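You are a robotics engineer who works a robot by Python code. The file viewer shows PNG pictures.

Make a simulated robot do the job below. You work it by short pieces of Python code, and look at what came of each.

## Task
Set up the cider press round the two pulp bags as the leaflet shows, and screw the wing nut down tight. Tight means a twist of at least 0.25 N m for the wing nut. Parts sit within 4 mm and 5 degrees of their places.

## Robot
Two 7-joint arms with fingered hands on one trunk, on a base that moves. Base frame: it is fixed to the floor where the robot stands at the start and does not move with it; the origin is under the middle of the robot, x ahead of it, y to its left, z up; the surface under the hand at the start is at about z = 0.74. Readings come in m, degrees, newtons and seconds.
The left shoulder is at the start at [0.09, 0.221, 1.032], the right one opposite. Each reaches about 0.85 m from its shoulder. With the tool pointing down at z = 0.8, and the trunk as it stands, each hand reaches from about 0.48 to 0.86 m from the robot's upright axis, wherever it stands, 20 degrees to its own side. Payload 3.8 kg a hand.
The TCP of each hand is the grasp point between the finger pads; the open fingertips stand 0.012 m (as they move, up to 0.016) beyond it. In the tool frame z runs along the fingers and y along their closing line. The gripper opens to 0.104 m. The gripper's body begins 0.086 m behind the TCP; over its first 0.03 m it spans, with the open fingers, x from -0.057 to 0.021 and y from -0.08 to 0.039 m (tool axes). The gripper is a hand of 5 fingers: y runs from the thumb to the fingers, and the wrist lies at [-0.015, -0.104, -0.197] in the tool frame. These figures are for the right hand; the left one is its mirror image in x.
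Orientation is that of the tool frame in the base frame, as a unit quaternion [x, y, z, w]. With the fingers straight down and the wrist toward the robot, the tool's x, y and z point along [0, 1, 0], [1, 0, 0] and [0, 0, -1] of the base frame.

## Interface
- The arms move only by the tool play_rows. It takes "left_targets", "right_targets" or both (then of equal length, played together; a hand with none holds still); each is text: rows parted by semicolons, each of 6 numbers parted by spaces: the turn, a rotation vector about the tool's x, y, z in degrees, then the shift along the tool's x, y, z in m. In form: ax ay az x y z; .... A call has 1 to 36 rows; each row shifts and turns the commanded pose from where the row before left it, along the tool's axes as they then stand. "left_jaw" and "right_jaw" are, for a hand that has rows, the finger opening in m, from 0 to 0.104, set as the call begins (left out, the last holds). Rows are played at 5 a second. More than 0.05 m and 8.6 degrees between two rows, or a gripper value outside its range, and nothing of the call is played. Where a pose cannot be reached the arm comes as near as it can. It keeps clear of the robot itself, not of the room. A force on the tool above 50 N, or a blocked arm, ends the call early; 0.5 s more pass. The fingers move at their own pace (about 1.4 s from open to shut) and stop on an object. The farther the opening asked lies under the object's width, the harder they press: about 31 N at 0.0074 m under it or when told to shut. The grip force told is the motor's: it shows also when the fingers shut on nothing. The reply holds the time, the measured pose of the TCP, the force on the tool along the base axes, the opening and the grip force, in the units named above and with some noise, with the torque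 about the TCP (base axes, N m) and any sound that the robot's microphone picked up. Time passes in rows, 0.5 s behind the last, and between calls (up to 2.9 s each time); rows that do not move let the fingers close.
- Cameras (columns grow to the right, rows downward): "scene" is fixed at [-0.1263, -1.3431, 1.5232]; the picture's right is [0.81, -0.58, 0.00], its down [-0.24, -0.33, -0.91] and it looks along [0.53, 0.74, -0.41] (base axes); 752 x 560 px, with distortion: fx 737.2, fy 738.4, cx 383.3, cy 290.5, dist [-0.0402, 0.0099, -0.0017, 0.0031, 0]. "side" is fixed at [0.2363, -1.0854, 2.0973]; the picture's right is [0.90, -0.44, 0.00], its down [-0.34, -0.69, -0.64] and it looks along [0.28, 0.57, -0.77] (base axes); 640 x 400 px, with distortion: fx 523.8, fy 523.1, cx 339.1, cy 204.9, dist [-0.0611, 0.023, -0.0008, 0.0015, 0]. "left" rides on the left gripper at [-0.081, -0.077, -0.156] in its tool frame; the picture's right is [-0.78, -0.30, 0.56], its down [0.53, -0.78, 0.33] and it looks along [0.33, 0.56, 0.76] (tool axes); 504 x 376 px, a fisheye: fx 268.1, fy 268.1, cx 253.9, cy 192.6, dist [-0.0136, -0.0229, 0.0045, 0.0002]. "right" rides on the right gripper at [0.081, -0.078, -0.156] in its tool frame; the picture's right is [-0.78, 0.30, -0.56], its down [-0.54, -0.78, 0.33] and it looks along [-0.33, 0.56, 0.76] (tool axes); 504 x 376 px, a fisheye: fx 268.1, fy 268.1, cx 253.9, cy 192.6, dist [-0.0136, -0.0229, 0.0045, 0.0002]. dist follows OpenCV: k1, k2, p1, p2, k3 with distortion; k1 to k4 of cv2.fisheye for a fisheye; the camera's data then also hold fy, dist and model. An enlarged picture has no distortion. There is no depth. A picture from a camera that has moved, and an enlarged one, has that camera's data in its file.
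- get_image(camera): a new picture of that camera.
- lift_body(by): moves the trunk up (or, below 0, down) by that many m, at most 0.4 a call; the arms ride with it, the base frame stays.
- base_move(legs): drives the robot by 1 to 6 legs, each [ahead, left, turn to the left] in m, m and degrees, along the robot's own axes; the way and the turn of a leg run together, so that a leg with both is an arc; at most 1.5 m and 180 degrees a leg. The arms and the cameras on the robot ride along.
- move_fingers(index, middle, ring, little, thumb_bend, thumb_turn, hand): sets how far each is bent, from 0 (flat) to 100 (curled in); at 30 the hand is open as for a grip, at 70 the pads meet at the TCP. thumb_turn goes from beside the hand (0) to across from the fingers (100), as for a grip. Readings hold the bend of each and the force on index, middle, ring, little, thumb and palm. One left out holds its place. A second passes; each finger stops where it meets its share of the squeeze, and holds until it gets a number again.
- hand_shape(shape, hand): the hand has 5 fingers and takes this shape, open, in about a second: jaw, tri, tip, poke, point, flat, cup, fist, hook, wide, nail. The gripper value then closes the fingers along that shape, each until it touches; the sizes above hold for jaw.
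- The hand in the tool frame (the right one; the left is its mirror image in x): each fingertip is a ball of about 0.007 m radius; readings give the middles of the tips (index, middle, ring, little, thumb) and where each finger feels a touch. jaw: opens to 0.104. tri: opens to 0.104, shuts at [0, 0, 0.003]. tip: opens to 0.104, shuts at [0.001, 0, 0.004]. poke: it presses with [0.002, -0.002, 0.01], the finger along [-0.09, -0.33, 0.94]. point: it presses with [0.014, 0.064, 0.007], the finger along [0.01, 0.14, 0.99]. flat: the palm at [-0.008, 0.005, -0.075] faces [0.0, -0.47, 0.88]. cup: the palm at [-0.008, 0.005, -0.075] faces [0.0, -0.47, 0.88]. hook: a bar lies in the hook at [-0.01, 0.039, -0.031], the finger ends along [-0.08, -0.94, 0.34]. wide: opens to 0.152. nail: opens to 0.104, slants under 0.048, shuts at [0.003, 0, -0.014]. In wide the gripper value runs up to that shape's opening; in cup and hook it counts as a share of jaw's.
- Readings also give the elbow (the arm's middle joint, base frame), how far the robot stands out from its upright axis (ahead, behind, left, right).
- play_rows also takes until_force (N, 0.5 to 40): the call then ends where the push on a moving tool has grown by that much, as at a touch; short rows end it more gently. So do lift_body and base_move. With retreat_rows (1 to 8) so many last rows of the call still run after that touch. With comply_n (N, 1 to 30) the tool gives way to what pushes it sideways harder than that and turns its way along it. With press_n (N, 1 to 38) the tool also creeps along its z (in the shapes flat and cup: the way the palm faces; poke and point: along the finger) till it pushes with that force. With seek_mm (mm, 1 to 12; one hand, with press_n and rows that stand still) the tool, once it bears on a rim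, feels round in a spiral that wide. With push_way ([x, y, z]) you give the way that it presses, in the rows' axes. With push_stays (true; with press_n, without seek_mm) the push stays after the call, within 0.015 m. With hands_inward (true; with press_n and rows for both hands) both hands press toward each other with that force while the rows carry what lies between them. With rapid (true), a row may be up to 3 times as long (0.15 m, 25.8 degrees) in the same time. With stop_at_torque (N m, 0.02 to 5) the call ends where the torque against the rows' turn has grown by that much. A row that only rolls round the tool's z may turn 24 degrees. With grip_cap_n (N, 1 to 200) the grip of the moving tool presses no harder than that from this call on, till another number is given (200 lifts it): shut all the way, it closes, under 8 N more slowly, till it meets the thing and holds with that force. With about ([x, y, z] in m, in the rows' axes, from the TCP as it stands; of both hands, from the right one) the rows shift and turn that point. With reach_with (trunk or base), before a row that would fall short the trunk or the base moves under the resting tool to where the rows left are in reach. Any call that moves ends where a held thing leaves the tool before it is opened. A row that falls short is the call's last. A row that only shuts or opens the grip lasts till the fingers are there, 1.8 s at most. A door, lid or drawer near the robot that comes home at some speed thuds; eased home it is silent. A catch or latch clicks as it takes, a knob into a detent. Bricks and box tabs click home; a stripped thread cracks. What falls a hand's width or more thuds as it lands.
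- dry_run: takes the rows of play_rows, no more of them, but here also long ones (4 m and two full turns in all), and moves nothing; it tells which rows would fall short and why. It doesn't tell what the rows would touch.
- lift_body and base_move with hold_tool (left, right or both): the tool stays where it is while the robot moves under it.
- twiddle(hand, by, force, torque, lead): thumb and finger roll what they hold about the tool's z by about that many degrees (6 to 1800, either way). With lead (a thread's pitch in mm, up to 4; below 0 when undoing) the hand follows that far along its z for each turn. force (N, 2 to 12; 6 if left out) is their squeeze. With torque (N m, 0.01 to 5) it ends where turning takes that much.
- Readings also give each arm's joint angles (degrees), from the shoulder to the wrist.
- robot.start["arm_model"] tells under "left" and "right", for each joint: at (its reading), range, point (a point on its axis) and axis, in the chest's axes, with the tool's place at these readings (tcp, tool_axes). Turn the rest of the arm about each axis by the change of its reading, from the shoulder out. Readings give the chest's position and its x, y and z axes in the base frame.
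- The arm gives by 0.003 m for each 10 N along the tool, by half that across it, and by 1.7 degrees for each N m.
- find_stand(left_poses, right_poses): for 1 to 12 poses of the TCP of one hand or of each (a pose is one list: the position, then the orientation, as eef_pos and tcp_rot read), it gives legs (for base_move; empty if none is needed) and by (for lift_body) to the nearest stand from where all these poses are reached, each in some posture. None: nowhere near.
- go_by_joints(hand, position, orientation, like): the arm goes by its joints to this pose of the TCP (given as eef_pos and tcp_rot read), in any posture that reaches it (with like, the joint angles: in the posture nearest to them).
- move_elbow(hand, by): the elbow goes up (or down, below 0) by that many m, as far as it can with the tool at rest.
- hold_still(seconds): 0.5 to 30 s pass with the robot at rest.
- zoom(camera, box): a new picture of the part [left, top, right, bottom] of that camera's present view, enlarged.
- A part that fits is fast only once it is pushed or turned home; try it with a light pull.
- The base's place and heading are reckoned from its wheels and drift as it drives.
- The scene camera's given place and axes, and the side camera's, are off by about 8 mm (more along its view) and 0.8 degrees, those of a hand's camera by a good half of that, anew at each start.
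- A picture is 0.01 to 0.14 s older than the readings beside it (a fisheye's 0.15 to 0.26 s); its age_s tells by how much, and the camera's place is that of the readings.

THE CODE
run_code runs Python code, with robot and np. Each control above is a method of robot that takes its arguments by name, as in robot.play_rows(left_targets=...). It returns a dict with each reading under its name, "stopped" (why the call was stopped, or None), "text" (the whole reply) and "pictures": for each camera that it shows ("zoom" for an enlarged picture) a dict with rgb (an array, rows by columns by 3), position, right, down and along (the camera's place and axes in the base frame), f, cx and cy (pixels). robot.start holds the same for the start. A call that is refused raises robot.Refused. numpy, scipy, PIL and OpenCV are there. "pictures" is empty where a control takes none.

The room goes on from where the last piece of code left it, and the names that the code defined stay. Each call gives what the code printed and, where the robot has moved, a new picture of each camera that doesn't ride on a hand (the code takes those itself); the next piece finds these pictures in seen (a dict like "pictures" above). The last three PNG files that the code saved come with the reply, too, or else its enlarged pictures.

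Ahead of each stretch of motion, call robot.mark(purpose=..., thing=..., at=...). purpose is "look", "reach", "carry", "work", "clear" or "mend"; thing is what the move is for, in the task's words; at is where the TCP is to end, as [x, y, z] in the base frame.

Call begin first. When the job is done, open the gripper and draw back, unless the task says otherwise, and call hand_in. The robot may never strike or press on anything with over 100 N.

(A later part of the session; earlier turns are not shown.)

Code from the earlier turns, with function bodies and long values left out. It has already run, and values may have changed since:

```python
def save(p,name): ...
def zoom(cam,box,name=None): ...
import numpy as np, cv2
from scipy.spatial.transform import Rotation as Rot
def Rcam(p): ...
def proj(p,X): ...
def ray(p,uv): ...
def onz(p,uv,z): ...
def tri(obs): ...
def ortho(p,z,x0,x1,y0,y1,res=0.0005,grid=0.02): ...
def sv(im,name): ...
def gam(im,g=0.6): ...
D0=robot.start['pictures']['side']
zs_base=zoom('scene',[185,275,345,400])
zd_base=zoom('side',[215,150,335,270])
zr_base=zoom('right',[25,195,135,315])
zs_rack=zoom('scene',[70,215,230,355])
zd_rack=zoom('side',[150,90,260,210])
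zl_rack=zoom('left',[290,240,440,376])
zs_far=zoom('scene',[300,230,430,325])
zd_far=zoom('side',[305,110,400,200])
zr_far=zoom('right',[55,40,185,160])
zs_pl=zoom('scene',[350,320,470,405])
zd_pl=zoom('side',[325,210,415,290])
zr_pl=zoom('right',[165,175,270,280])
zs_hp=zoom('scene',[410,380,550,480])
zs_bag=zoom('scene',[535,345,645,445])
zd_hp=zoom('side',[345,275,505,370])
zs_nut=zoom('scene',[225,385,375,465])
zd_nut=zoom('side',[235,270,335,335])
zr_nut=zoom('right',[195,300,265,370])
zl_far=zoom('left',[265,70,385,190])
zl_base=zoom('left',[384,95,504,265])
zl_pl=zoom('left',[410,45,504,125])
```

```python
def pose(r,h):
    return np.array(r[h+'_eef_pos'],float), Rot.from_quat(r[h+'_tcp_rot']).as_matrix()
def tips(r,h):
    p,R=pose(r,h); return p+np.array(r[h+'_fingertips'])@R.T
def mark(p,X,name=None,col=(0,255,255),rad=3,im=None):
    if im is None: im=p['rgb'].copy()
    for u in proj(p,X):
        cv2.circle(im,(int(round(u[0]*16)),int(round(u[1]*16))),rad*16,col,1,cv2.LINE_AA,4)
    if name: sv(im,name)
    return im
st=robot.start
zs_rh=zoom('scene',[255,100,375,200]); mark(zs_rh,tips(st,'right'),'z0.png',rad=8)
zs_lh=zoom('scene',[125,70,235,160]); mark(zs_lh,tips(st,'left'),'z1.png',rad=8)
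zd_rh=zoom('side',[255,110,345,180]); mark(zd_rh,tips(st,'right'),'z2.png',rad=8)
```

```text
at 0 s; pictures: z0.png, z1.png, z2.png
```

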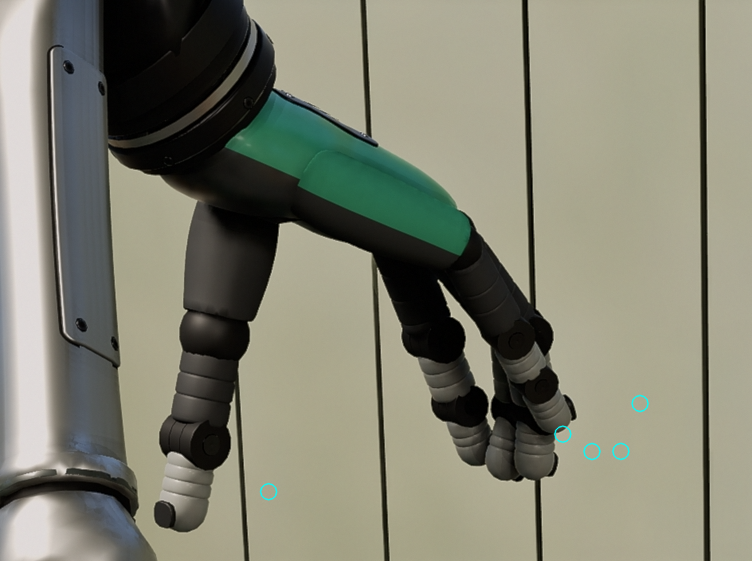

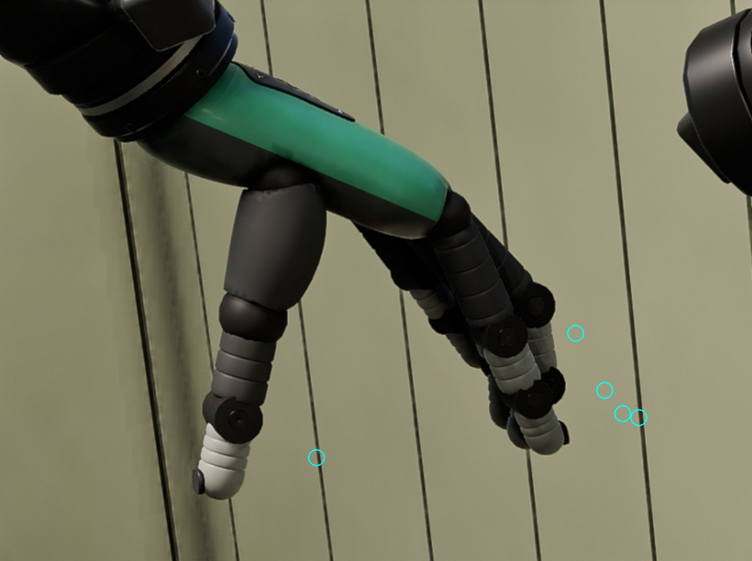

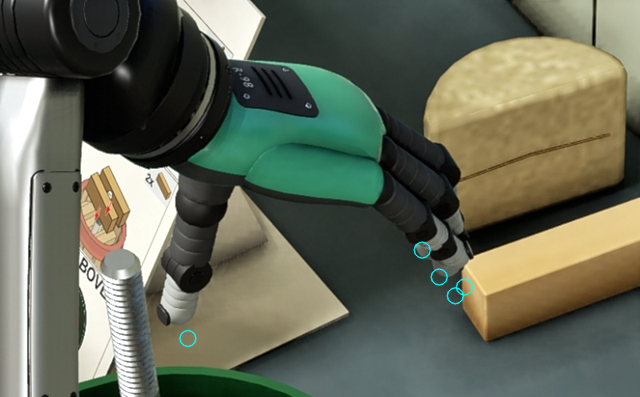

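```python
from scipy.optimize import least_squares
OBS={}
def add(n,*o): OBS.setdefault(n,[]).extend(o)
s,d,r_,l='scene','side','right','left'
add('A_t00',(s,zs_far,(187,343)),(d,zd_far,(217,229)),(r_,zr_far,(259,364)),(l,zl_far,(288,315)))
add('A_t01',(s,zs_far,(143,319)),(r_,zr_far,(220,340)),(l,zl_far,(248,343)))
add('A_t10',(s,zs_far,(424,269)),(d,zd_far,(361,179)),(r_,zr_far,(346,285)),(l,zl_far,(200,203)))
add('A_t11',(s,zs_far,(383,247)),(d,zd_far,(343,152)),(r_,zr_far,(313,261)),(l,zl_far,(163,231)))
add('A_b00',(s,zs_far,(189,431)),(d,zd_far,(219,265)),(r_,zr_far,(258,390)),(l,zl_far,(304,345)))
add('wash',(s,zs_far,(570,401)),(d,zd_far,(419,295)),(r_,zr_far,(443,376)),(l,zl_far,(360,117)))
add('P1_c0',(s,zs_pl,(85,251)),(d,zd_pl,(155,146)),(r_,zr_pl,(71,294)),(l,zl_base,(237,103)))
add('P1_c1',(d,zd_pl,(352,44)),(r_,zr_pl,(178,30)),(l,zl_base,(112,44)))
add('P1_h01',(s,zs_pl,(179,191)),(d,zd_pl,(205,130)),(r_,zr_pl,(147,254)),(l,zl_base,(236,66)))
add('P1_h00',(s,zs_pl,(226,213)),(d,zd_pl,(226,157)),(r_,zr_pl,(190,268)),(l,zl_base,(265,44)))
add('P1_h10',(s,zs_pl,(441,112)),(d,zd_pl,(361,85)),(r_,zr_pl,(253,91)),(l,zl_base,(170,7)))
add('P1_h11',(s,zs_pl,(394,91)),(d,zd_pl,(340,61)),(r_,zr_pl,(214,71)),(l,zl_base,(147,26)))
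add('P2_c0',(s,zs_pl,(273,430)),(d,zd_pl,(220,314)),(r_,zr_pl,(283,452)))
add('P2_c1',(d,zd_pl,(420,198)),(r_,zr_pl,(353,179)))
add('P2_h01',(s,zs_pl,(374,366)),(d,zd_pl,(274,299)),(r_,zr_pl,(352,411)))
add('P2_h00',(s,zs_pl,(428,391)),(d,zd_pl,(296,327)),(r_,zr_pl,(391,423)))
add('P2_h10',(s,zs_pl,(642,273)),(d,zd_pl,(434,246)),(r_,zr_pl,(430,238)))
add('P2_h11',(s,zs_pl,(590,250)),(d,zd_pl,(412,220)),(r_,zr_pl,(394,223)))
add('nut',(s,zs_nut,(620,315)),(d,zd_nut,(477,278)),(r_,zr_nut,(262,325)))
add('B_t01',(s,zs_nut,(49,187)),(d,zd_nut,(68,86)))
add('B_t11',(s,zs_nut,(121,152)),(d,zd_nut,(128,51)))
add('B_t10',(s,zs_nut,(340,291)),(d,zd_nut,(264,247)))
add('B_t00',(s,zs_nut,(268,333)),(d,zd_nut,(202,286)))
add('B_b00',(s,zs_nut,(276,431)),(d,zd_nut,(212,327)))
add('B_b10',(s,zs_nut,(346,391)),(d,zd_nut,(270,291)))
add('spin',(d,zd_base,(286,20)),(r_,zr_base,(298,144)),(l,zl_base,(300,91)),(d,zd_rack,(518,220)))
add('bolt',(s,zs_base,(413,505)),(s,zs_nut,(243,93)),(d,zd_base,(314,362)))
Fs=[(523,180),(470,151),(419,124),(371,98),(324,74),(279,50)]; Fd=[(381,201),(356,166),(331,130),(308,96),(285,64),(263,32)]; Fl=[(204,105),(132,148),(63,187)]
Ns=[(391,219),(339,188),(290,159),(243,133),(198,105),(156,80)]; Nd=[(304,234),(280,196),(256,159),(234,124),(212,92),(191,59)]; Nl=[(294,230),(206,273),(124,314),(53,351)]
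for i in range(6):
    add('F%d'%i,(s,zs_rack,Fs[i]),(d,zd_rack,Fd[i])); add('N%d'%i,(s,zs_rack,Ns[i]),(d,zd_rack,Nd[i]))
    if i<3: add('F%d'%i,(l,zl_rack,Fl[i]))
    if i<4: add('N%d'%i,(l,zl_rack,Nl[i]))
add('rib0a',(r_,zr_base,(243,321)),(l,zl_base,(284,350)))
add('rib0b',(r_,zr_base,(277,326)),(l,zl_base,(311,333)))
add('rib1a',(r_,zr_base,(372,113)),(l,zl_base,(125,234)),(s,zs_base,(477,167)),(d,zd_base,(369,158)))
add('rib1b',(r_,zr_base,(402,121)),(l,zl_base,(148,218)),(s,zs_base,(502,180)),(d,zd_base,(380,170)))
KNOWN=[(s,zs_rh,(186,510),tips(st,'right')[4]),(d,zd_rh,(180,310),tips(st,'right')[4]),(s,zs_lh,(222,477),tips(st,'left')[4]),
       (s,zs_rh,(471,444),tips(st,'right')[0]),(s,zs_rh,(535,458),tips(st,'right')[2]),(s,zs_lh,(545,434),tips(st,'left')[0])]
CAMS=[s,d,r_,l]
def corr(p,c):
    # c: 3 rot (base axes), 3 shift
    q=dict(p); dR=Rot.from_rotvec(c[:3]).as_matrix(); R=Rcam(p)@dR.T
    q['right'],q['down'],q['along']=R; q['position']=np.array(p['position'])+c[3:6]; return q
names=list(OBS)
X0=np.array([tri([(p,uv) for c,p,uv in OBS[n]])[0] for n in names])
groups=[['A_b00','B_b00','B_b10'],[n for n in names if '_t' in n],[n for n in names if '_h' in n],[n for n in names if '_c' in n],[n for n in names if n[0] in 'FN' and len(n)==2],[n for n in names if n.startswith('rib')]]
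def res(v):
    C={c:v[6*i:6*i+6] for i,c in enumerate(CAMS)}; X=dict(zip(names,v[24:].reshape(-1,3))); out=[]
    for n in names:
        for c,p,uv in OBS[n]: out+=list((proj(corr(p,C[c]),X[n])[0]-uv)/1.5)
    for c,p,uv,P in KNOWN: out+=list((proj(corr(p,C[c]),P)[0]-uv)/5)
    for c in CAMS:
        k=1 if c in (s,d) else 0.55
        out+=list(C[c][:3]/np.radians(0.7*k))+list(C[c][3:]/(0.007*k))
    for g in groups:
        z=np.array([X[n][2] for n in g]); out+=list((z-z.mean())/0.0005)
    return np.array(out)
sol=least_squares(res,np.r_[np.zeros(24),X0.ravel()],loss='soft_l1',x_scale=0.001)
CC={c:sol.x[6*i:6*i+6] for i,c in enumerate(CAMS)}; PT=dict(zip(names,sol.x[24:].reshape(-1,3)))
np.set_printoptions(precision=4,suppress=True,linewidth=160)
for c in CAMS: print(c,np.degrees(CC[c][:3]),CC[c][3:])
for n in names: print(n,PT[n],[np.round(proj(corr(p,CC[c]),PT[n])[0]-uv,1).tolist() for c,p,uv in OBS[n]])
for c,p,uv,P in KNOWN: print(proj(corr(p,CC[c]),P)[0]-uv)
```

```text
scene [ 0.0312  0.3346 -1.1273] [ 0.0008 -0.0059  0.0082]
side [-0.4189 -0.0304  0.2534] [ 0.0035 -0.002  -0.0037]
right [0.2081 0.1642 0.0043] [-0.0004  0.0063 -0.0001]
left [-0.3753 -0.0384 -0.259 ] [-0.0044 -0.0021  0.0045]
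A_t00 [0.7639 0.0618 0.7812] [[-1.2, -0.3], [0.7, 0.2], [0.9, 0.3], [-0.3, -0.4]]
A_t01 [0.7626 0.0935 0.7814] [[0.1, 0.1], [1.2, 1.4], [-1.3, 1.1]]
A_t10 [0.8916 0.0635 0.7813] [[0.6, 0.4], [-0.5, -1.0], [-0.4, -0.5], [0.8, 0.2]]
A_t11 [0.8923 0.0964 0.7811] [[-0.2, -0.5], [-0.4, -0.0], [0.7, 0.2], [-0.1, -0.2]]
A_b00 [0.7642 0.0623 0.739 ] [[-0.0, 0.1], [-0.7, 0.2], [0.3, -0.5], [-0.1, -0.3]]
wash [ 0.8816 -0.0553  0.7639] [[0.4, -0.4], [-0.5, 0.2], [0.7, -0.2], [0.2, 1.1]]
P1_c0 [ 0.6525 -0.2292  0.7547] [[-0.1, -0.2], [-0.2, -0.4], [0.7, -0.5], [1.4, 1.6]]
P1_c1 [ 0.8035 -0.2128  0.7549] [[0.3, 1.2], [-1.1, -0.6], [0.4, -0.8]]
P1_h01 [ 0.679  -0.2469  0.7769] [[-0.6, -0.6], [0.3, 0.8], [-0.5, -1.4], [4.2, -2.7]]
P1_h00 [ 0.6821 -0.2697  0.7773] [[0.4, 0.2], [0.0, -1.4], [0.5, 2.2], [-1.3, 1.2]]
P1_h10 [ 0.7836 -0.2586  0.7776] [[-0.0, 1.1], [0.2, 0.5], [-0.3, -0.3], [-1.0, 0.2]]
P1_h11 [ 0.7813 -0.2353  0.7772] [[-0.3, 0.3], [0.5, -0.1], [-0.9, -0.6], [1.3, -2.2]]
P2_c0 [ 0.6337 -0.3583  0.7548] [[-0.3, 0.2], [-0.5, -0.1], [0.8, -0.6]]
P2_c1 [ 0.7841 -0.3376  0.755 ] [[0.2, 0.6], [-0.5, -0.2]]
P2_h01 [ 0.6606 -0.3754  0.777 ] [[-0.1, -0.6], [-0.5, 0.6], [0.6, -0.3]]
P2_h00 [ 0.6643 -0.3979  0.7772] [[0.1, 0.1], [0.4, -0.6], [-0.2, 0.6]]
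P2_h10 [ 0.7657 -0.3837  0.7774] [[0.4, 0.4], [0.0, -0.5], [-0.7, 0.3]]
P2_h11 [ 0.7627 -0.3613  0.777 ] [[-0.1, -0.1], [-0.5, -0.3], [0.9, -0.1]]
nut [ 0.4709 -0.4398  0.7614] [[0.3, -0.5], [0.3, 0.6], [-0.7, 0.3]]
B_t01 [ 0.3324 -0.2716  0.7814] [[0.0, 1.1], [0.1, -0.8]]
B_t11 [ 0.3647 -0.2659  0.7813] [[0.1, 0.4], [-0.1, -0.3]]
B_t10 [ 0.3852 -0.392   0.7812] [[0.3, -0.3], [-0.5, 0.2]]
B_t00 [ 0.3526 -0.3984  0.7812] [[-0.2, -0.5], [0.2, 0.4]]
B_b00 [ 0.3531 -0.3978  0.739 ] [[-0.1, 0.1], [0.2, -0.0]]
B_b10 [ 0.3844 -0.3925  0.739 ] [[-0.3, -0.1], [0.4, 0.1]]
spin [ 0.5031 -0.0768  1.0522] [[0.1, 0.3], [0.1, -0.4], [0.4, 0.4], [-0.2, -0.3]]
bolt [ 0.4455 -0.2085  0.7478] [[0.2, -0.8], [0.1, 0.8], [-0.8, -0.2]]
F0 [0.4264 0.1333 0.9171] [[-0.4, -0.0], [0.3, 1.5], [-0.5, -0.2]]
N0 [0.3475 0.126  0.9168] [[-0.8, -1.1], [0.0, -1.0], [0.7, -0.8]]
F1 [0.4195 0.1917 0.9173] [[0.2, 1.0], [0.1, 0.7], [-0.7, 0.3]]
N1 [0.3407 0.1851 0.917 ] [[0.3, -0.3], [-0.1, -0.4], [0.3, 0.2]]
F2 [0.413  0.2521 0.9172] [[0.6, 0.5], [0.8, 0.9], [-0.7, 1.7]]
N2 [0.3338 0.2456 0.917 ] [[-0.3, -0.5], [0.2, -0.2], [0.3, -0.2]]
F3 [0.4065 0.3134 0.917 ] [[-0.1, -0.0], [0.2, 0.0]]
N3 [0.3264 0.3038 0.917 ] [[-0.1, -1.0], [-0.4, 0.9], [0.0, -0.2]]
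F4 [0.3989 0.3723 0.917 ] [[0.0, -0.1], [-0.0, 0.1]]
N4 [0.3194 0.3632 0.9171] [[0.2, 0.8], [-0.3, -0.7]]
F5 [0.392  0.4329 0.917 ] [[0.2, -0.1], [-0.3, 0.0]]
N5 [0.3129 0.4231 0.9171] [[0.0, 0.6], [0.1, -0.5]]
rib0a [ 0.4334 -0.0758  0.8197] [[-0.8, -0.0], [0.3, -1.9]]
rib0b [ 0.4357 -0.0938  0.8198] [[0.7, 1.9], [-1.5, 0.1]]
rib1a [ 0.5693 -0.0586  0.8197] [[-0.8, 0.1], [0.9, -0.7], [0.1, 0.2], [0.6, -1.6]]
rib1b [ 0.572  -0.0788  0.8198] [[-0.3, 2.5], [-1.0, 0.3], [0.7, 0.0], [0.2, -0.1]]
[-1.47   -4.8231]
[-1.3853  0.936 ]
[-2.0484  0.0789]
[ 6.8972 -0.1764]
[0.7893 2.7188]
[-1.5457 -0.845 ]
at 0 s; pictures: none, as the robot has not moved
```

```python
def cs(p): return corr(p,CC['scene'])
def cd(p): return corr(p,CC['side'])
def cr0(p): return corr(p,CC['right'])
def cl0(p): return corr(p,CC['left'])
C0=np.array([0.5029,-0.0768]); TH0=np.radians(6.7)
zs_b2=zoom('scene',[215,295,315,360]); sv(gam(zs_b2['rgb']),'z0.png')
zd_b2=zoom('side',[255,178,315,232]); sv(gam(zd_b2['rgb']),'z1.png')
ims=[gam(ortho(p,0.835,0.38,0.63,-0.2,0.05,0.0004)) for p in (cr0(zr_base),cl0(zl_base))]
sv(np.hstack(ims),'z2.png')
```

```text
at 0 s; pictures: z0.png, z1.png, z2.png
```

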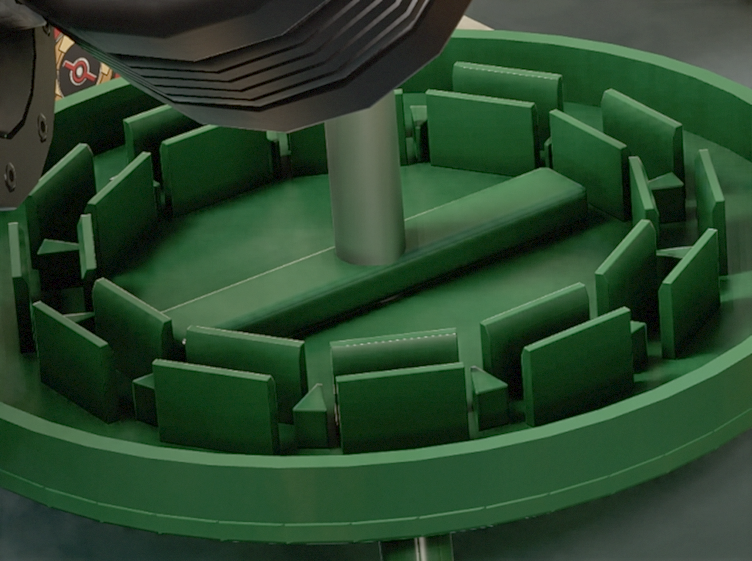

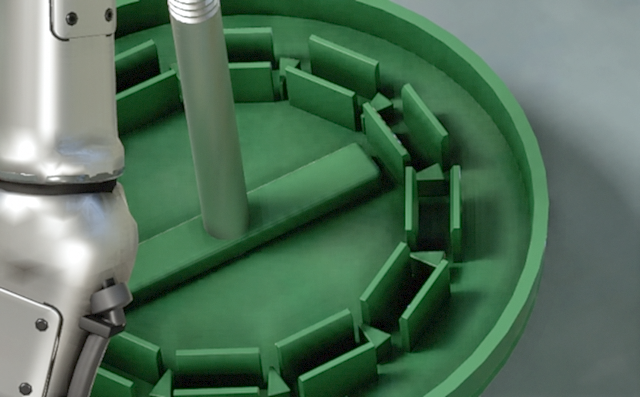

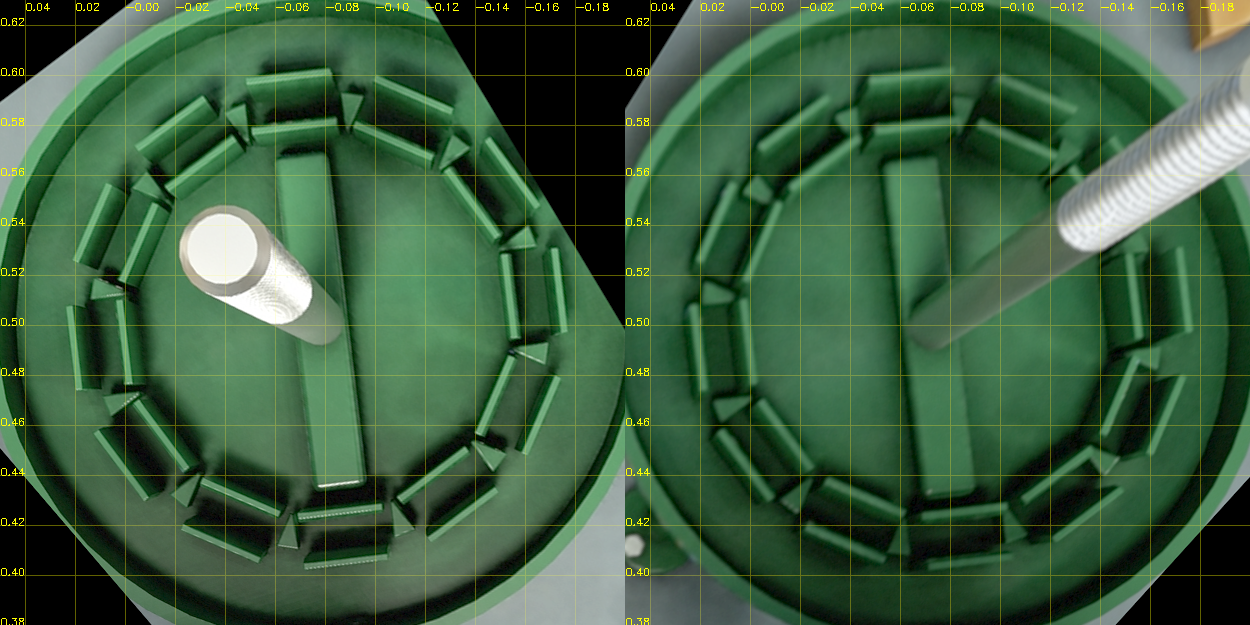

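```python
def polar(X):
    v=np.array(X)[:2]-C0; return np.round([np.hypot(*v),np.degrees(np.arctan2(v[1],v[0])-TH0),X[2]],4)
def loc(X,ang):
    v=np.array(X)[:2]-C0; a=TH0+np.radians(ang); return np.round([v@[np.cos(a),np.sin(a)],v@[-np.sin(a),np.cos(a)],X[2]],4)
# socket at +30 deg: inner wall top corners, outer wall top corners
for nm,a,b,ang in [('in30 l',(426,95),(286,71),30),('in30 r',(533,107),(353,99),30),('out30 l',(454,63),(311,36),30),('out30 r',(562,74),(379,63),30),('in30 rb',(535,176),(355,130),30),('in30 lb',(430,164),(288,100),30)]:
    pass
def tsd(a,b,pa=None,pb=None): return tri([(cs(pa or zs_b2),a),(cd(pb or zd_b2),b)])
print('inner wall, 0deg'); 
for a,b in [((549,113),(286,71)),((623,149),(353,99)),((625,221),(355,130)),((605,90),(311,36)),((682,124),(379,63)),((533,107),(270,68)),((535,176),(273,101))]:
    X,e=tsd(a,b); print(X,e,loc(X,0),loc(X,30))
print('outer wall 240')
for a,b in [((337,381),(175,394)),((464,367),(257,393)),((331,342),(176,350)),((456,329),(259,349))]:
    X,e=tsd(a,b); print(X,e,loc(X,240))
# stave tops
zs_st=zoom('scene',[150,235,200,272]); sv(zs_st,'z0.png')
zl_st=zoom('left',[350,255,420,325]); sv(zl_st,'z1.png')
ims=[ortho(p,0.917,0.29,0.46,0.09,0.46,0.0004) for p in (cd(zd_rack),cl0(zl_rack))]
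sv(np.vstack(ims),'z2.png')
```

```text
inner wall, 0deg
[ 0.5662 -0.0344  0.8341] [0.0179, 0.0179] [0.0678 0.0347 0.8341] [ 0.076  -0.0038  0.8341]
[ 0.5876 -0.0464  0.8193] [0.0142, 0.0142] [0.0877 0.0203 0.8193] [ 0.0861 -0.0263  0.8193]
[ 0.5885 -0.0427  0.7937] [0.0145, 0.0145] [0.089  0.0239 0.7937] [ 0.0891 -0.0238  0.7937]
[ 0.5866 -0.0236  0.8333] [0.0224, 0.0224] [0.0894 0.0431 0.8333] [ 0.0989 -0.0074  0.8333]
[ 0.6091 -0.0357  0.8188] [0.0189, 0.0189] [0.1103 0.0284 0.8188] [ 0.1097 -0.0305  0.8188]
[ 0.5603 -0.0339  0.838 ] [0.0189, 0.0189] [0.062  0.0359 0.838 ] [0.0716 0.0001 0.838 ]
[ 0.56   -0.0327  0.8149] [0.0189, 0.0189] [0.0619 0.0372 0.8149] [0.0722 0.0012 0.8149]
outer wall 240
[ 0.4487 -0.1602  0.8317] [0.0002, 0.0002] [ 0.098  -0.0168  0.8317]
[ 0.4789 -0.1748  0.8323] [0.0, 0.0] [0.0995 0.0167 0.8323]
[ 0.4572 -0.1401  0.8323] [0.0002, 0.0002] [ 0.0762 -0.0169  0.8323]
[ 0.4879 -0.1543  0.8323] [0.0, 0.0] [0.0771 0.0169 0.8323]
at 0 s; pictures: z0.png, z1.png, z2.png
```

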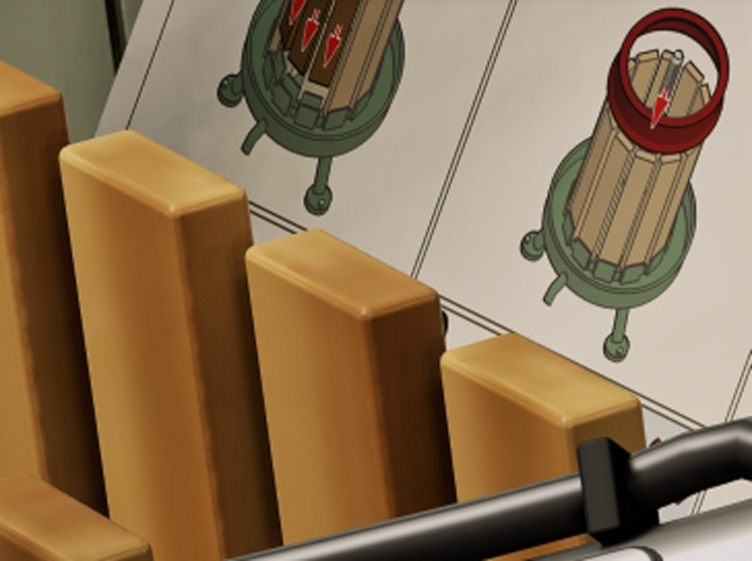

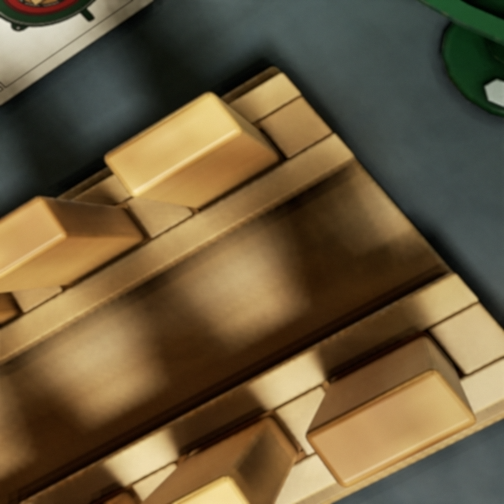

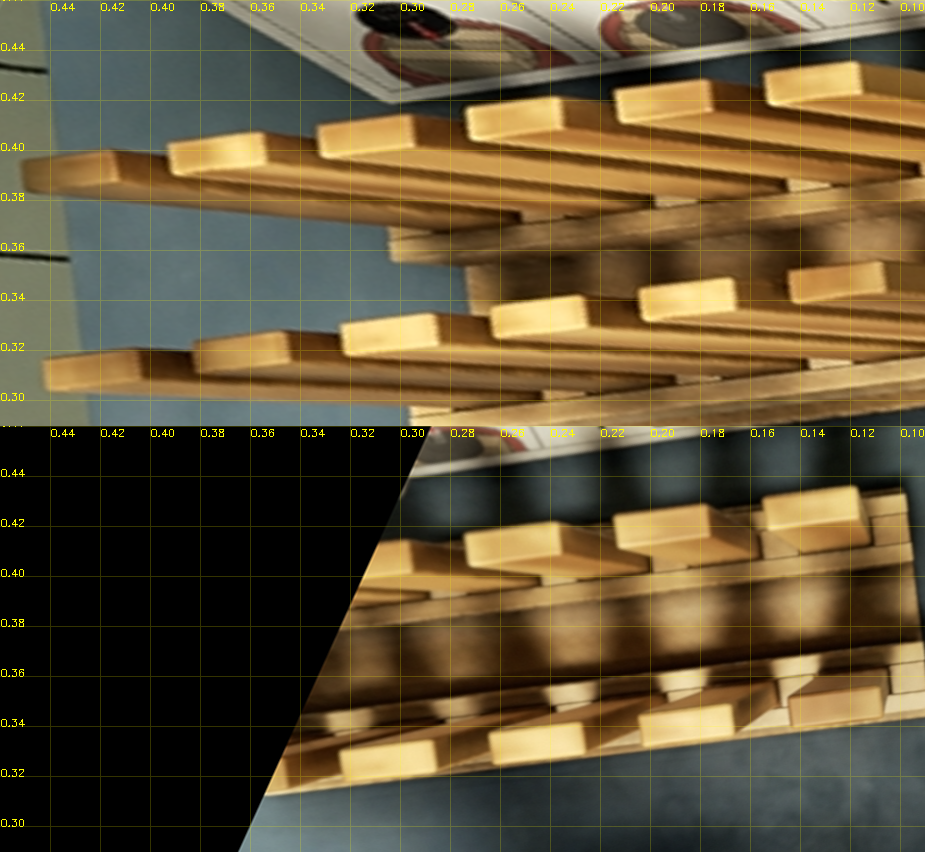

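```python
ZT=0.739
# bag 2 seam + corners
print('seam2',tri([(cs(zs_bag),(209,207)),(cd(zd_hp),(449,101))]),tri([(cs(zs_bag),(440,366)),(cd(zd_hp),(521,239))]))
print('seam1',tri([(cs(zs_far),(110,245)),(cr0(zr_far),(167,275))]),tri([(cs(zs_far),(317,191)),(cr0(zr_far),(262,215)),(cd(zd_far),(314,104))]))
print('corner2',tri([(cs(zs_bag),(493,243)),(cd(zd_hp),(547,222))]),tri([(cs(zs_bag),(458,507)),(cd(zd_hp),(522,282))]))
ims=[ortho(p,0.839,0.75,0.95,-0.80,-0.58,0.0004) for p in (cs(zs_bag),cd(zd_hp))]
sv(np.hstack(ims),'z0.png')
ims=[ortho(p,0.839,0.74,0.94,0.08,0.25,0.0004) for p in (cs(zs_far),cd(zd_far),cr0(zr_far))]
sv(np.hstack(ims),'z1.png')
sv(ortho(cd(D0),ZT,0.1,1.1,-0.95,0.65,0.0013,0.1),'z2.png')
```

```text
seam2 (array([ 0.8599, -0.5846,  0.7913]), [0.0002, 0.0002]) (array([ 0.8445, -0.6936,  0.7911]), [0.0002, 0.0002])
seam1 (array([0.7819, 0.1501, 0.7922]), [0.0001, 0.0001]) (array([0.8916, 0.1467, 0.7922]), [0.0004, 0.0007, 0.0003])
corner2 (array([ 0.8417, -0.7077,  0.8453]), [0.0002, 0.0002]) (array([ 0.8494, -0.7047,  0.7408]), [0.0007, 0.0007])
at 0 s; pictures: z0.png, z1.png, z2.png
```

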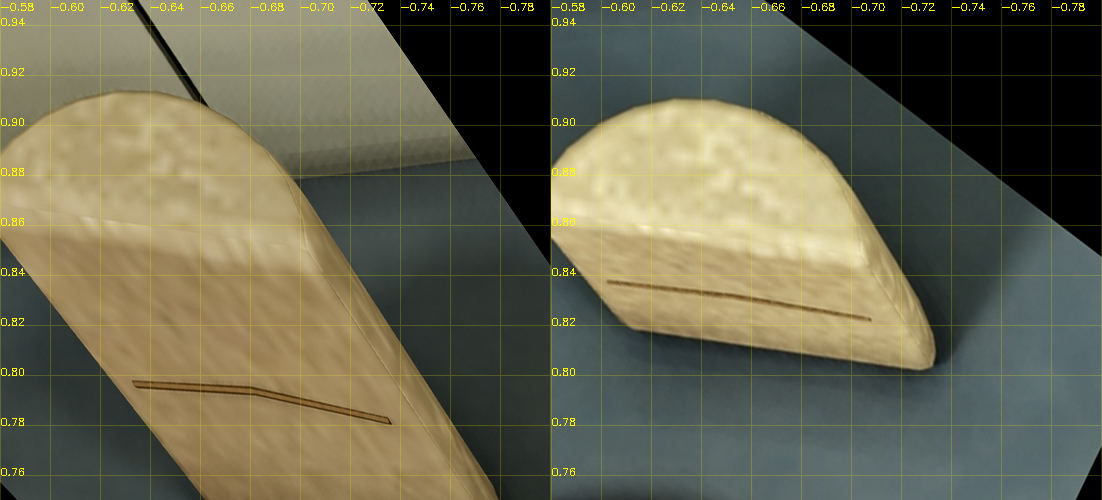

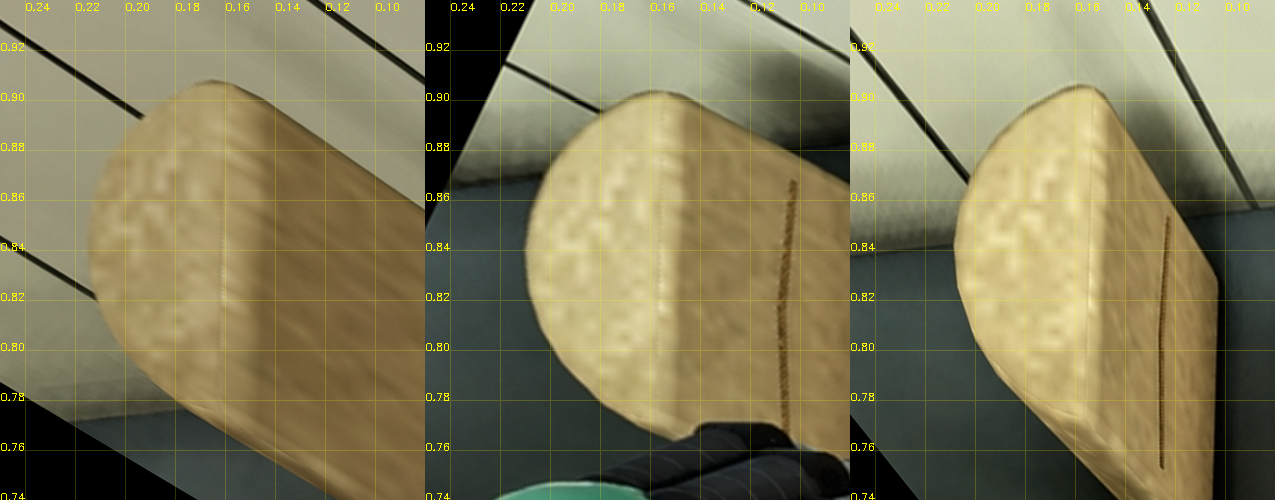

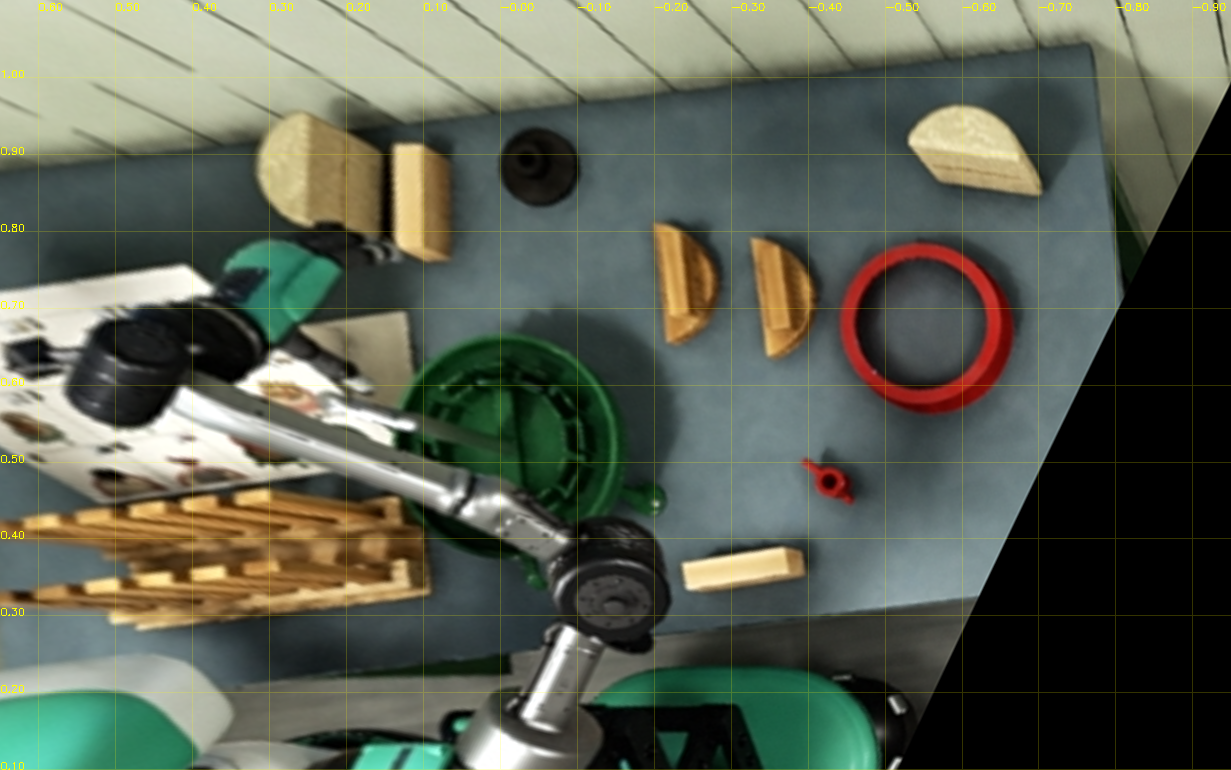

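```python
def polyl(im,p,X,col=(0,255,255),closed=True):
    u=proj(p,X); cv2.polylines(im,[np.round(u*16).astype(np.int32)],closed,col,1,cv2.LINE_AA,4); return im
def circ(c,r,z,n=72,a0=0,a1=360):
    a=np.radians(np.linspace(a0,a1,n)); return np.stack([c[0]+r*np.cos(a),c[1]+r*np.sin(a),np.full(n,z)],1)
def bagline(mid,ang,z,R=0.072,d=0.012):
    # mid: middle of flat face, ang: direction flat->round (deg)
    n=np.array([np.cos(np.radians(ang)),np.sin(np.radians(ang))]); c=np.array(mid)-d*n; h=np.degrees(np.arccos(d/R))
    return circ(c,R,z,40,ang-h,ang+h)
def fitcirc(p,uvs,z):
    P=np.array([onz(p,u,z)[:2] for u in uvs]); A=np.c_[2*P,np.ones(len(P))]; s_=np.linalg.lstsq(A,(P**2).sum(1),rcond=None)[0]
    c=s_[:2]; r=np.sqrt(s_[2]+c@c); return c,round(r,4),round(np.abs(np.linalg.norm(P-c,axis=1)-r).max(),4)
B1m,B1a=np.array([0.8368,0.1487]),88.2; B2m,B2a=np.array([0.8525,-0.6391]),-8.0
out=[]
for p,m,a in [(cs(zs_far),B1m,B1a),(cr0(zr_far),B1m,B1a)]:
    im=p['rgb'].copy()
    for z in (0.739,0.849): polyl(im,p,bagline(m,a,z))
    out.append(im[:500,:500])
sv(np.hstack(out),'z0.png'); out=[]
for p,m,a in [(cs(zs_bag),B2m,B2a),(cd(zd_hp),B2m,B2a)]:
    im=p['rgb'].copy()
    for z in (0.739,0.849): polyl(im,p,bagline(m,a,z))
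    out.append(cv2.copyMakeBorder(im,0,561-im.shape[0],0,0,0))
sv(np.hstack(out),'z1.png')
for z in (0.770,0.775,0.78):
    print(z,'hoop outer',fitcirc(cs(zs_hp),[(64,220),(335,65),(671,262),(400,412),(150,341),(560,112),(600,368),(150,106)],z),fitcirc(cd(zd_hp),[(52,190),(190,66),(343,205),(200,332),(90,103),(300,108),(300,293),(90,285)],z))
    print(z,'hoop inner',fitcirc(cs(zs_hp),[(112,218),(345,90),(622,252),(395,381),(180,324),(560,341)],z),fitcirc(cd(zd_hp),[(75,195),(190,87),(319,205),(200,309)],z))
print('hoop bottom',fitcirc(cs(zs_hp),[(45,310),(395,511),(682,345),(150,445),(600,463)],ZT),fitcirc(cd(zd_hp),[(41,215),(195,360),(90,322),(300,318)],ZT))
print('washer',fitcirc(cs(zs_far),[(455,440),(687,442),(570,490),(490,473),(650,476)],0.747),fitcirc(cs(zs_far),[(525,401),(617,401),(570,382),(570,421)],0.764),fitcirc(cs(zs_far),[(547,401),(594,401),(570,391),(570,411)],0.764))
print('washer rim',tri([(cs(zs_far),(570,490))]+[(cs(zs_far),(570,490))]) if 0 else '', fitcirc(cd(zd_far),[(355,311),(483,313),(418,265),(418,359)],0.747))
print('nut',fitcirc(cs(zs_nut),[(571,315),(671,315),(620,289),(621,343)],0.7614),fitcirc(cs(zs_nut),[(592,315),(649,315),(620,299),(621,332)],0.7614))
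print('wing tips',tri([(cs(zs_nut),(632,234)),(cd(zd_nut),(502,199)),(cr0(zr_nut),(233,223))]),tri([(cs(zs_nut),(607,372)),(cd(zd_nut),(452,351)),(cr0(zr_nut),(309,425))]))
print('spindle r',fitcirc(cr0(zr_base),[(263,146),(335,145),(300,117),(297,175)],1.049))
print('rim',fitcirc(cs(zs_base),[(79,230),(661,200),(370,346),(150,314),(600,287),(500,93)],0.829),fitcirc(cd(zd_base),[(167,195),(456,185),(320,82),(330,307)],0.829))
print('leaflet corners',tri([(cl0(zl_far),(158,298)),(cd(zd_rack),(602,80))]), onz(cd(zd_far),(110,243),0.742), onz(cl0(zl_rack),(220,22),0.742))
```

```text
0.77 hoop outer (array([ 0.672 , -0.5604]), np.float64(0.1011), np.float64(0.0013)) (array([ 0.6709, -0.56  ]), np.float64(0.101), np.float64(0.0026))
0.77 hoop inner (array([ 0.6704, -0.5602]), np.float64(0.0847), np.float64(0.0004)) (array([ 0.6704, -0.5612]), np.float64(0.0845), np.float64(0.0003))
0.775 hoop outer (array([ 0.6667, -0.5656]), np.float64(0.1004), np.float64(0.0013)) (array([ 0.6692, -0.562 ]), np.float64(0.1007), np.float64(0.0026))
0.775 hoop inner (array([ 0.6652, -0.5654]), np.float64(0.0842), np.float64(0.0004)) (array([ 0.6688, -0.5632]), np.float64(0.0842), np.float64(0.0003))
0.78 hoop outer (array([ 0.6615, -0.5708]), np.float64(0.0998), np.float64(0.0013)) (array([ 0.6676, -0.564 ]), np.float64(0.1003), np.float64(0.0026))
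0.78 hoop inner (array([ 0.66  , -0.5705]), np.float64(0.0836), np.float64(0.0004)) (array([ 0.6671, -0.5652]), np.float64(0.0839), np.float64(0.0003))
hoop bottom (array([ 0.669 , -0.5624]), np.float64(0.1066), np.float64(0.0006)) (array([ 0.6638, -0.5632]), np.float64(0.1028), np.float64(0.0006))
washer (array([ 0.8812, -0.0567]), np.float64(0.0493), np.float64(0.0009)) (array([ 0.8813, -0.0561]), np.float64(0.0195), np.float64(0.0)) (array([ 0.8813, -0.0557]), np.float64(0.01), np.float64(0.0))
washer rim  (array([ 0.8821, -0.0572]), np.float64(0.0499), np.float64(0.0003))
nut (array([ 0.4707, -0.4405]), np.float64(0.0171), np.float64(0.0008)) (array([ 0.4706, -0.4402]), np.float64(0.0101), np.float64(0.0001))
wing tips (array([ 0.4978, -0.4096,  0.7679]), [0.0009, 0.001, 0.0013]) (array([ 0.4453, -0.4704,  0.7661]), [0.0006, 0.0003, 0.0009])
spindle r (array([ 0.5031, -0.0771]), np.float64(0.01), np.float64(0.0003))
rim (array([ 0.5006, -0.0841]), np.float64(0.1357), np.float64(0.0026)) (array([ 0.5023, -0.0804]), np.float64(0.1368), np.float64(0.0009))
leaflet corners (array([0.6561, 0.1143, 1.0015]), [0.0008, 0.0008]) [0.6946 0.1197 0.742 ] [0.5061 0.0925 0.742 ]
at 0 s; pictures: z0.png, z1.png
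```

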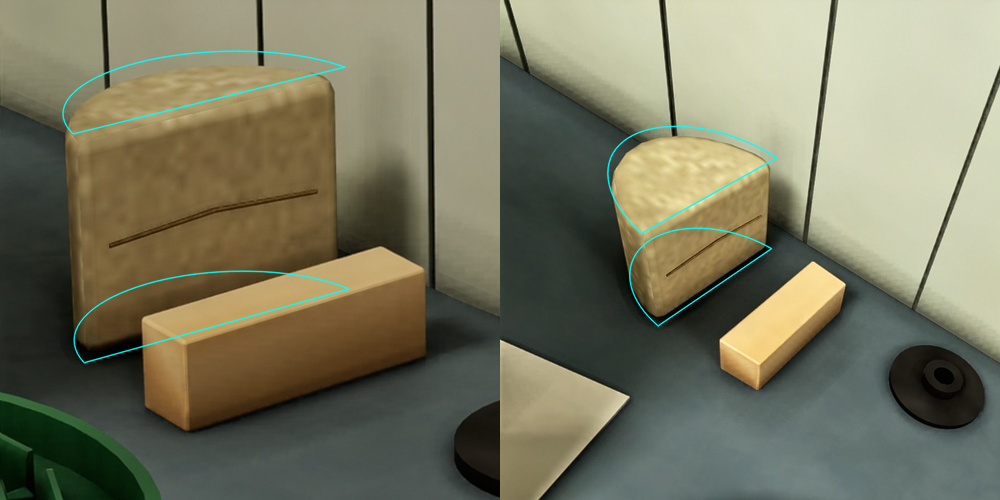

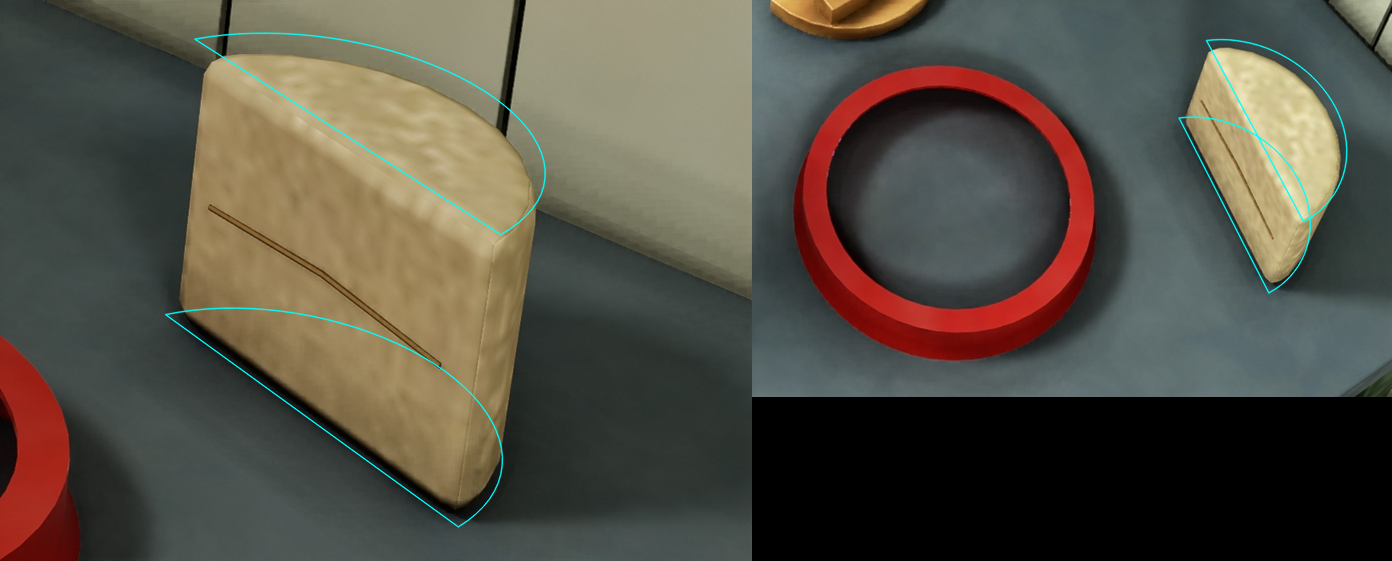

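```python
zs_tr=zoom('scene',[0,300,260,560]); sv(gam(zs_tr['rgb']),'z0.png')
zd_tr=zoom('side',[30,180,290,400]); sv(gam(zd_tr['rgb']),'z1.png')
zr_lf=zoom('right',[0,60,110,230]); sv(gam(zr_lf['rgb']),'z2.png')
print(robot.find_stand(left_poses=[[0.812,0.18,0.825,0,1,0,0]]))
```

```text
{'stopped': None, 'text': 'legs: [[0.075, -0.15, 0.0], [0.0, 0.0, -60.0]]\nby: 0.0', 'legs': [[0.075, -0.15, 0.0], [0.0, 0.0, -60.0]], 'by': 0.0, 'pictures': {}}
at 0 s; pictures: scene, side, z0.png, z1.png, z2.png
```

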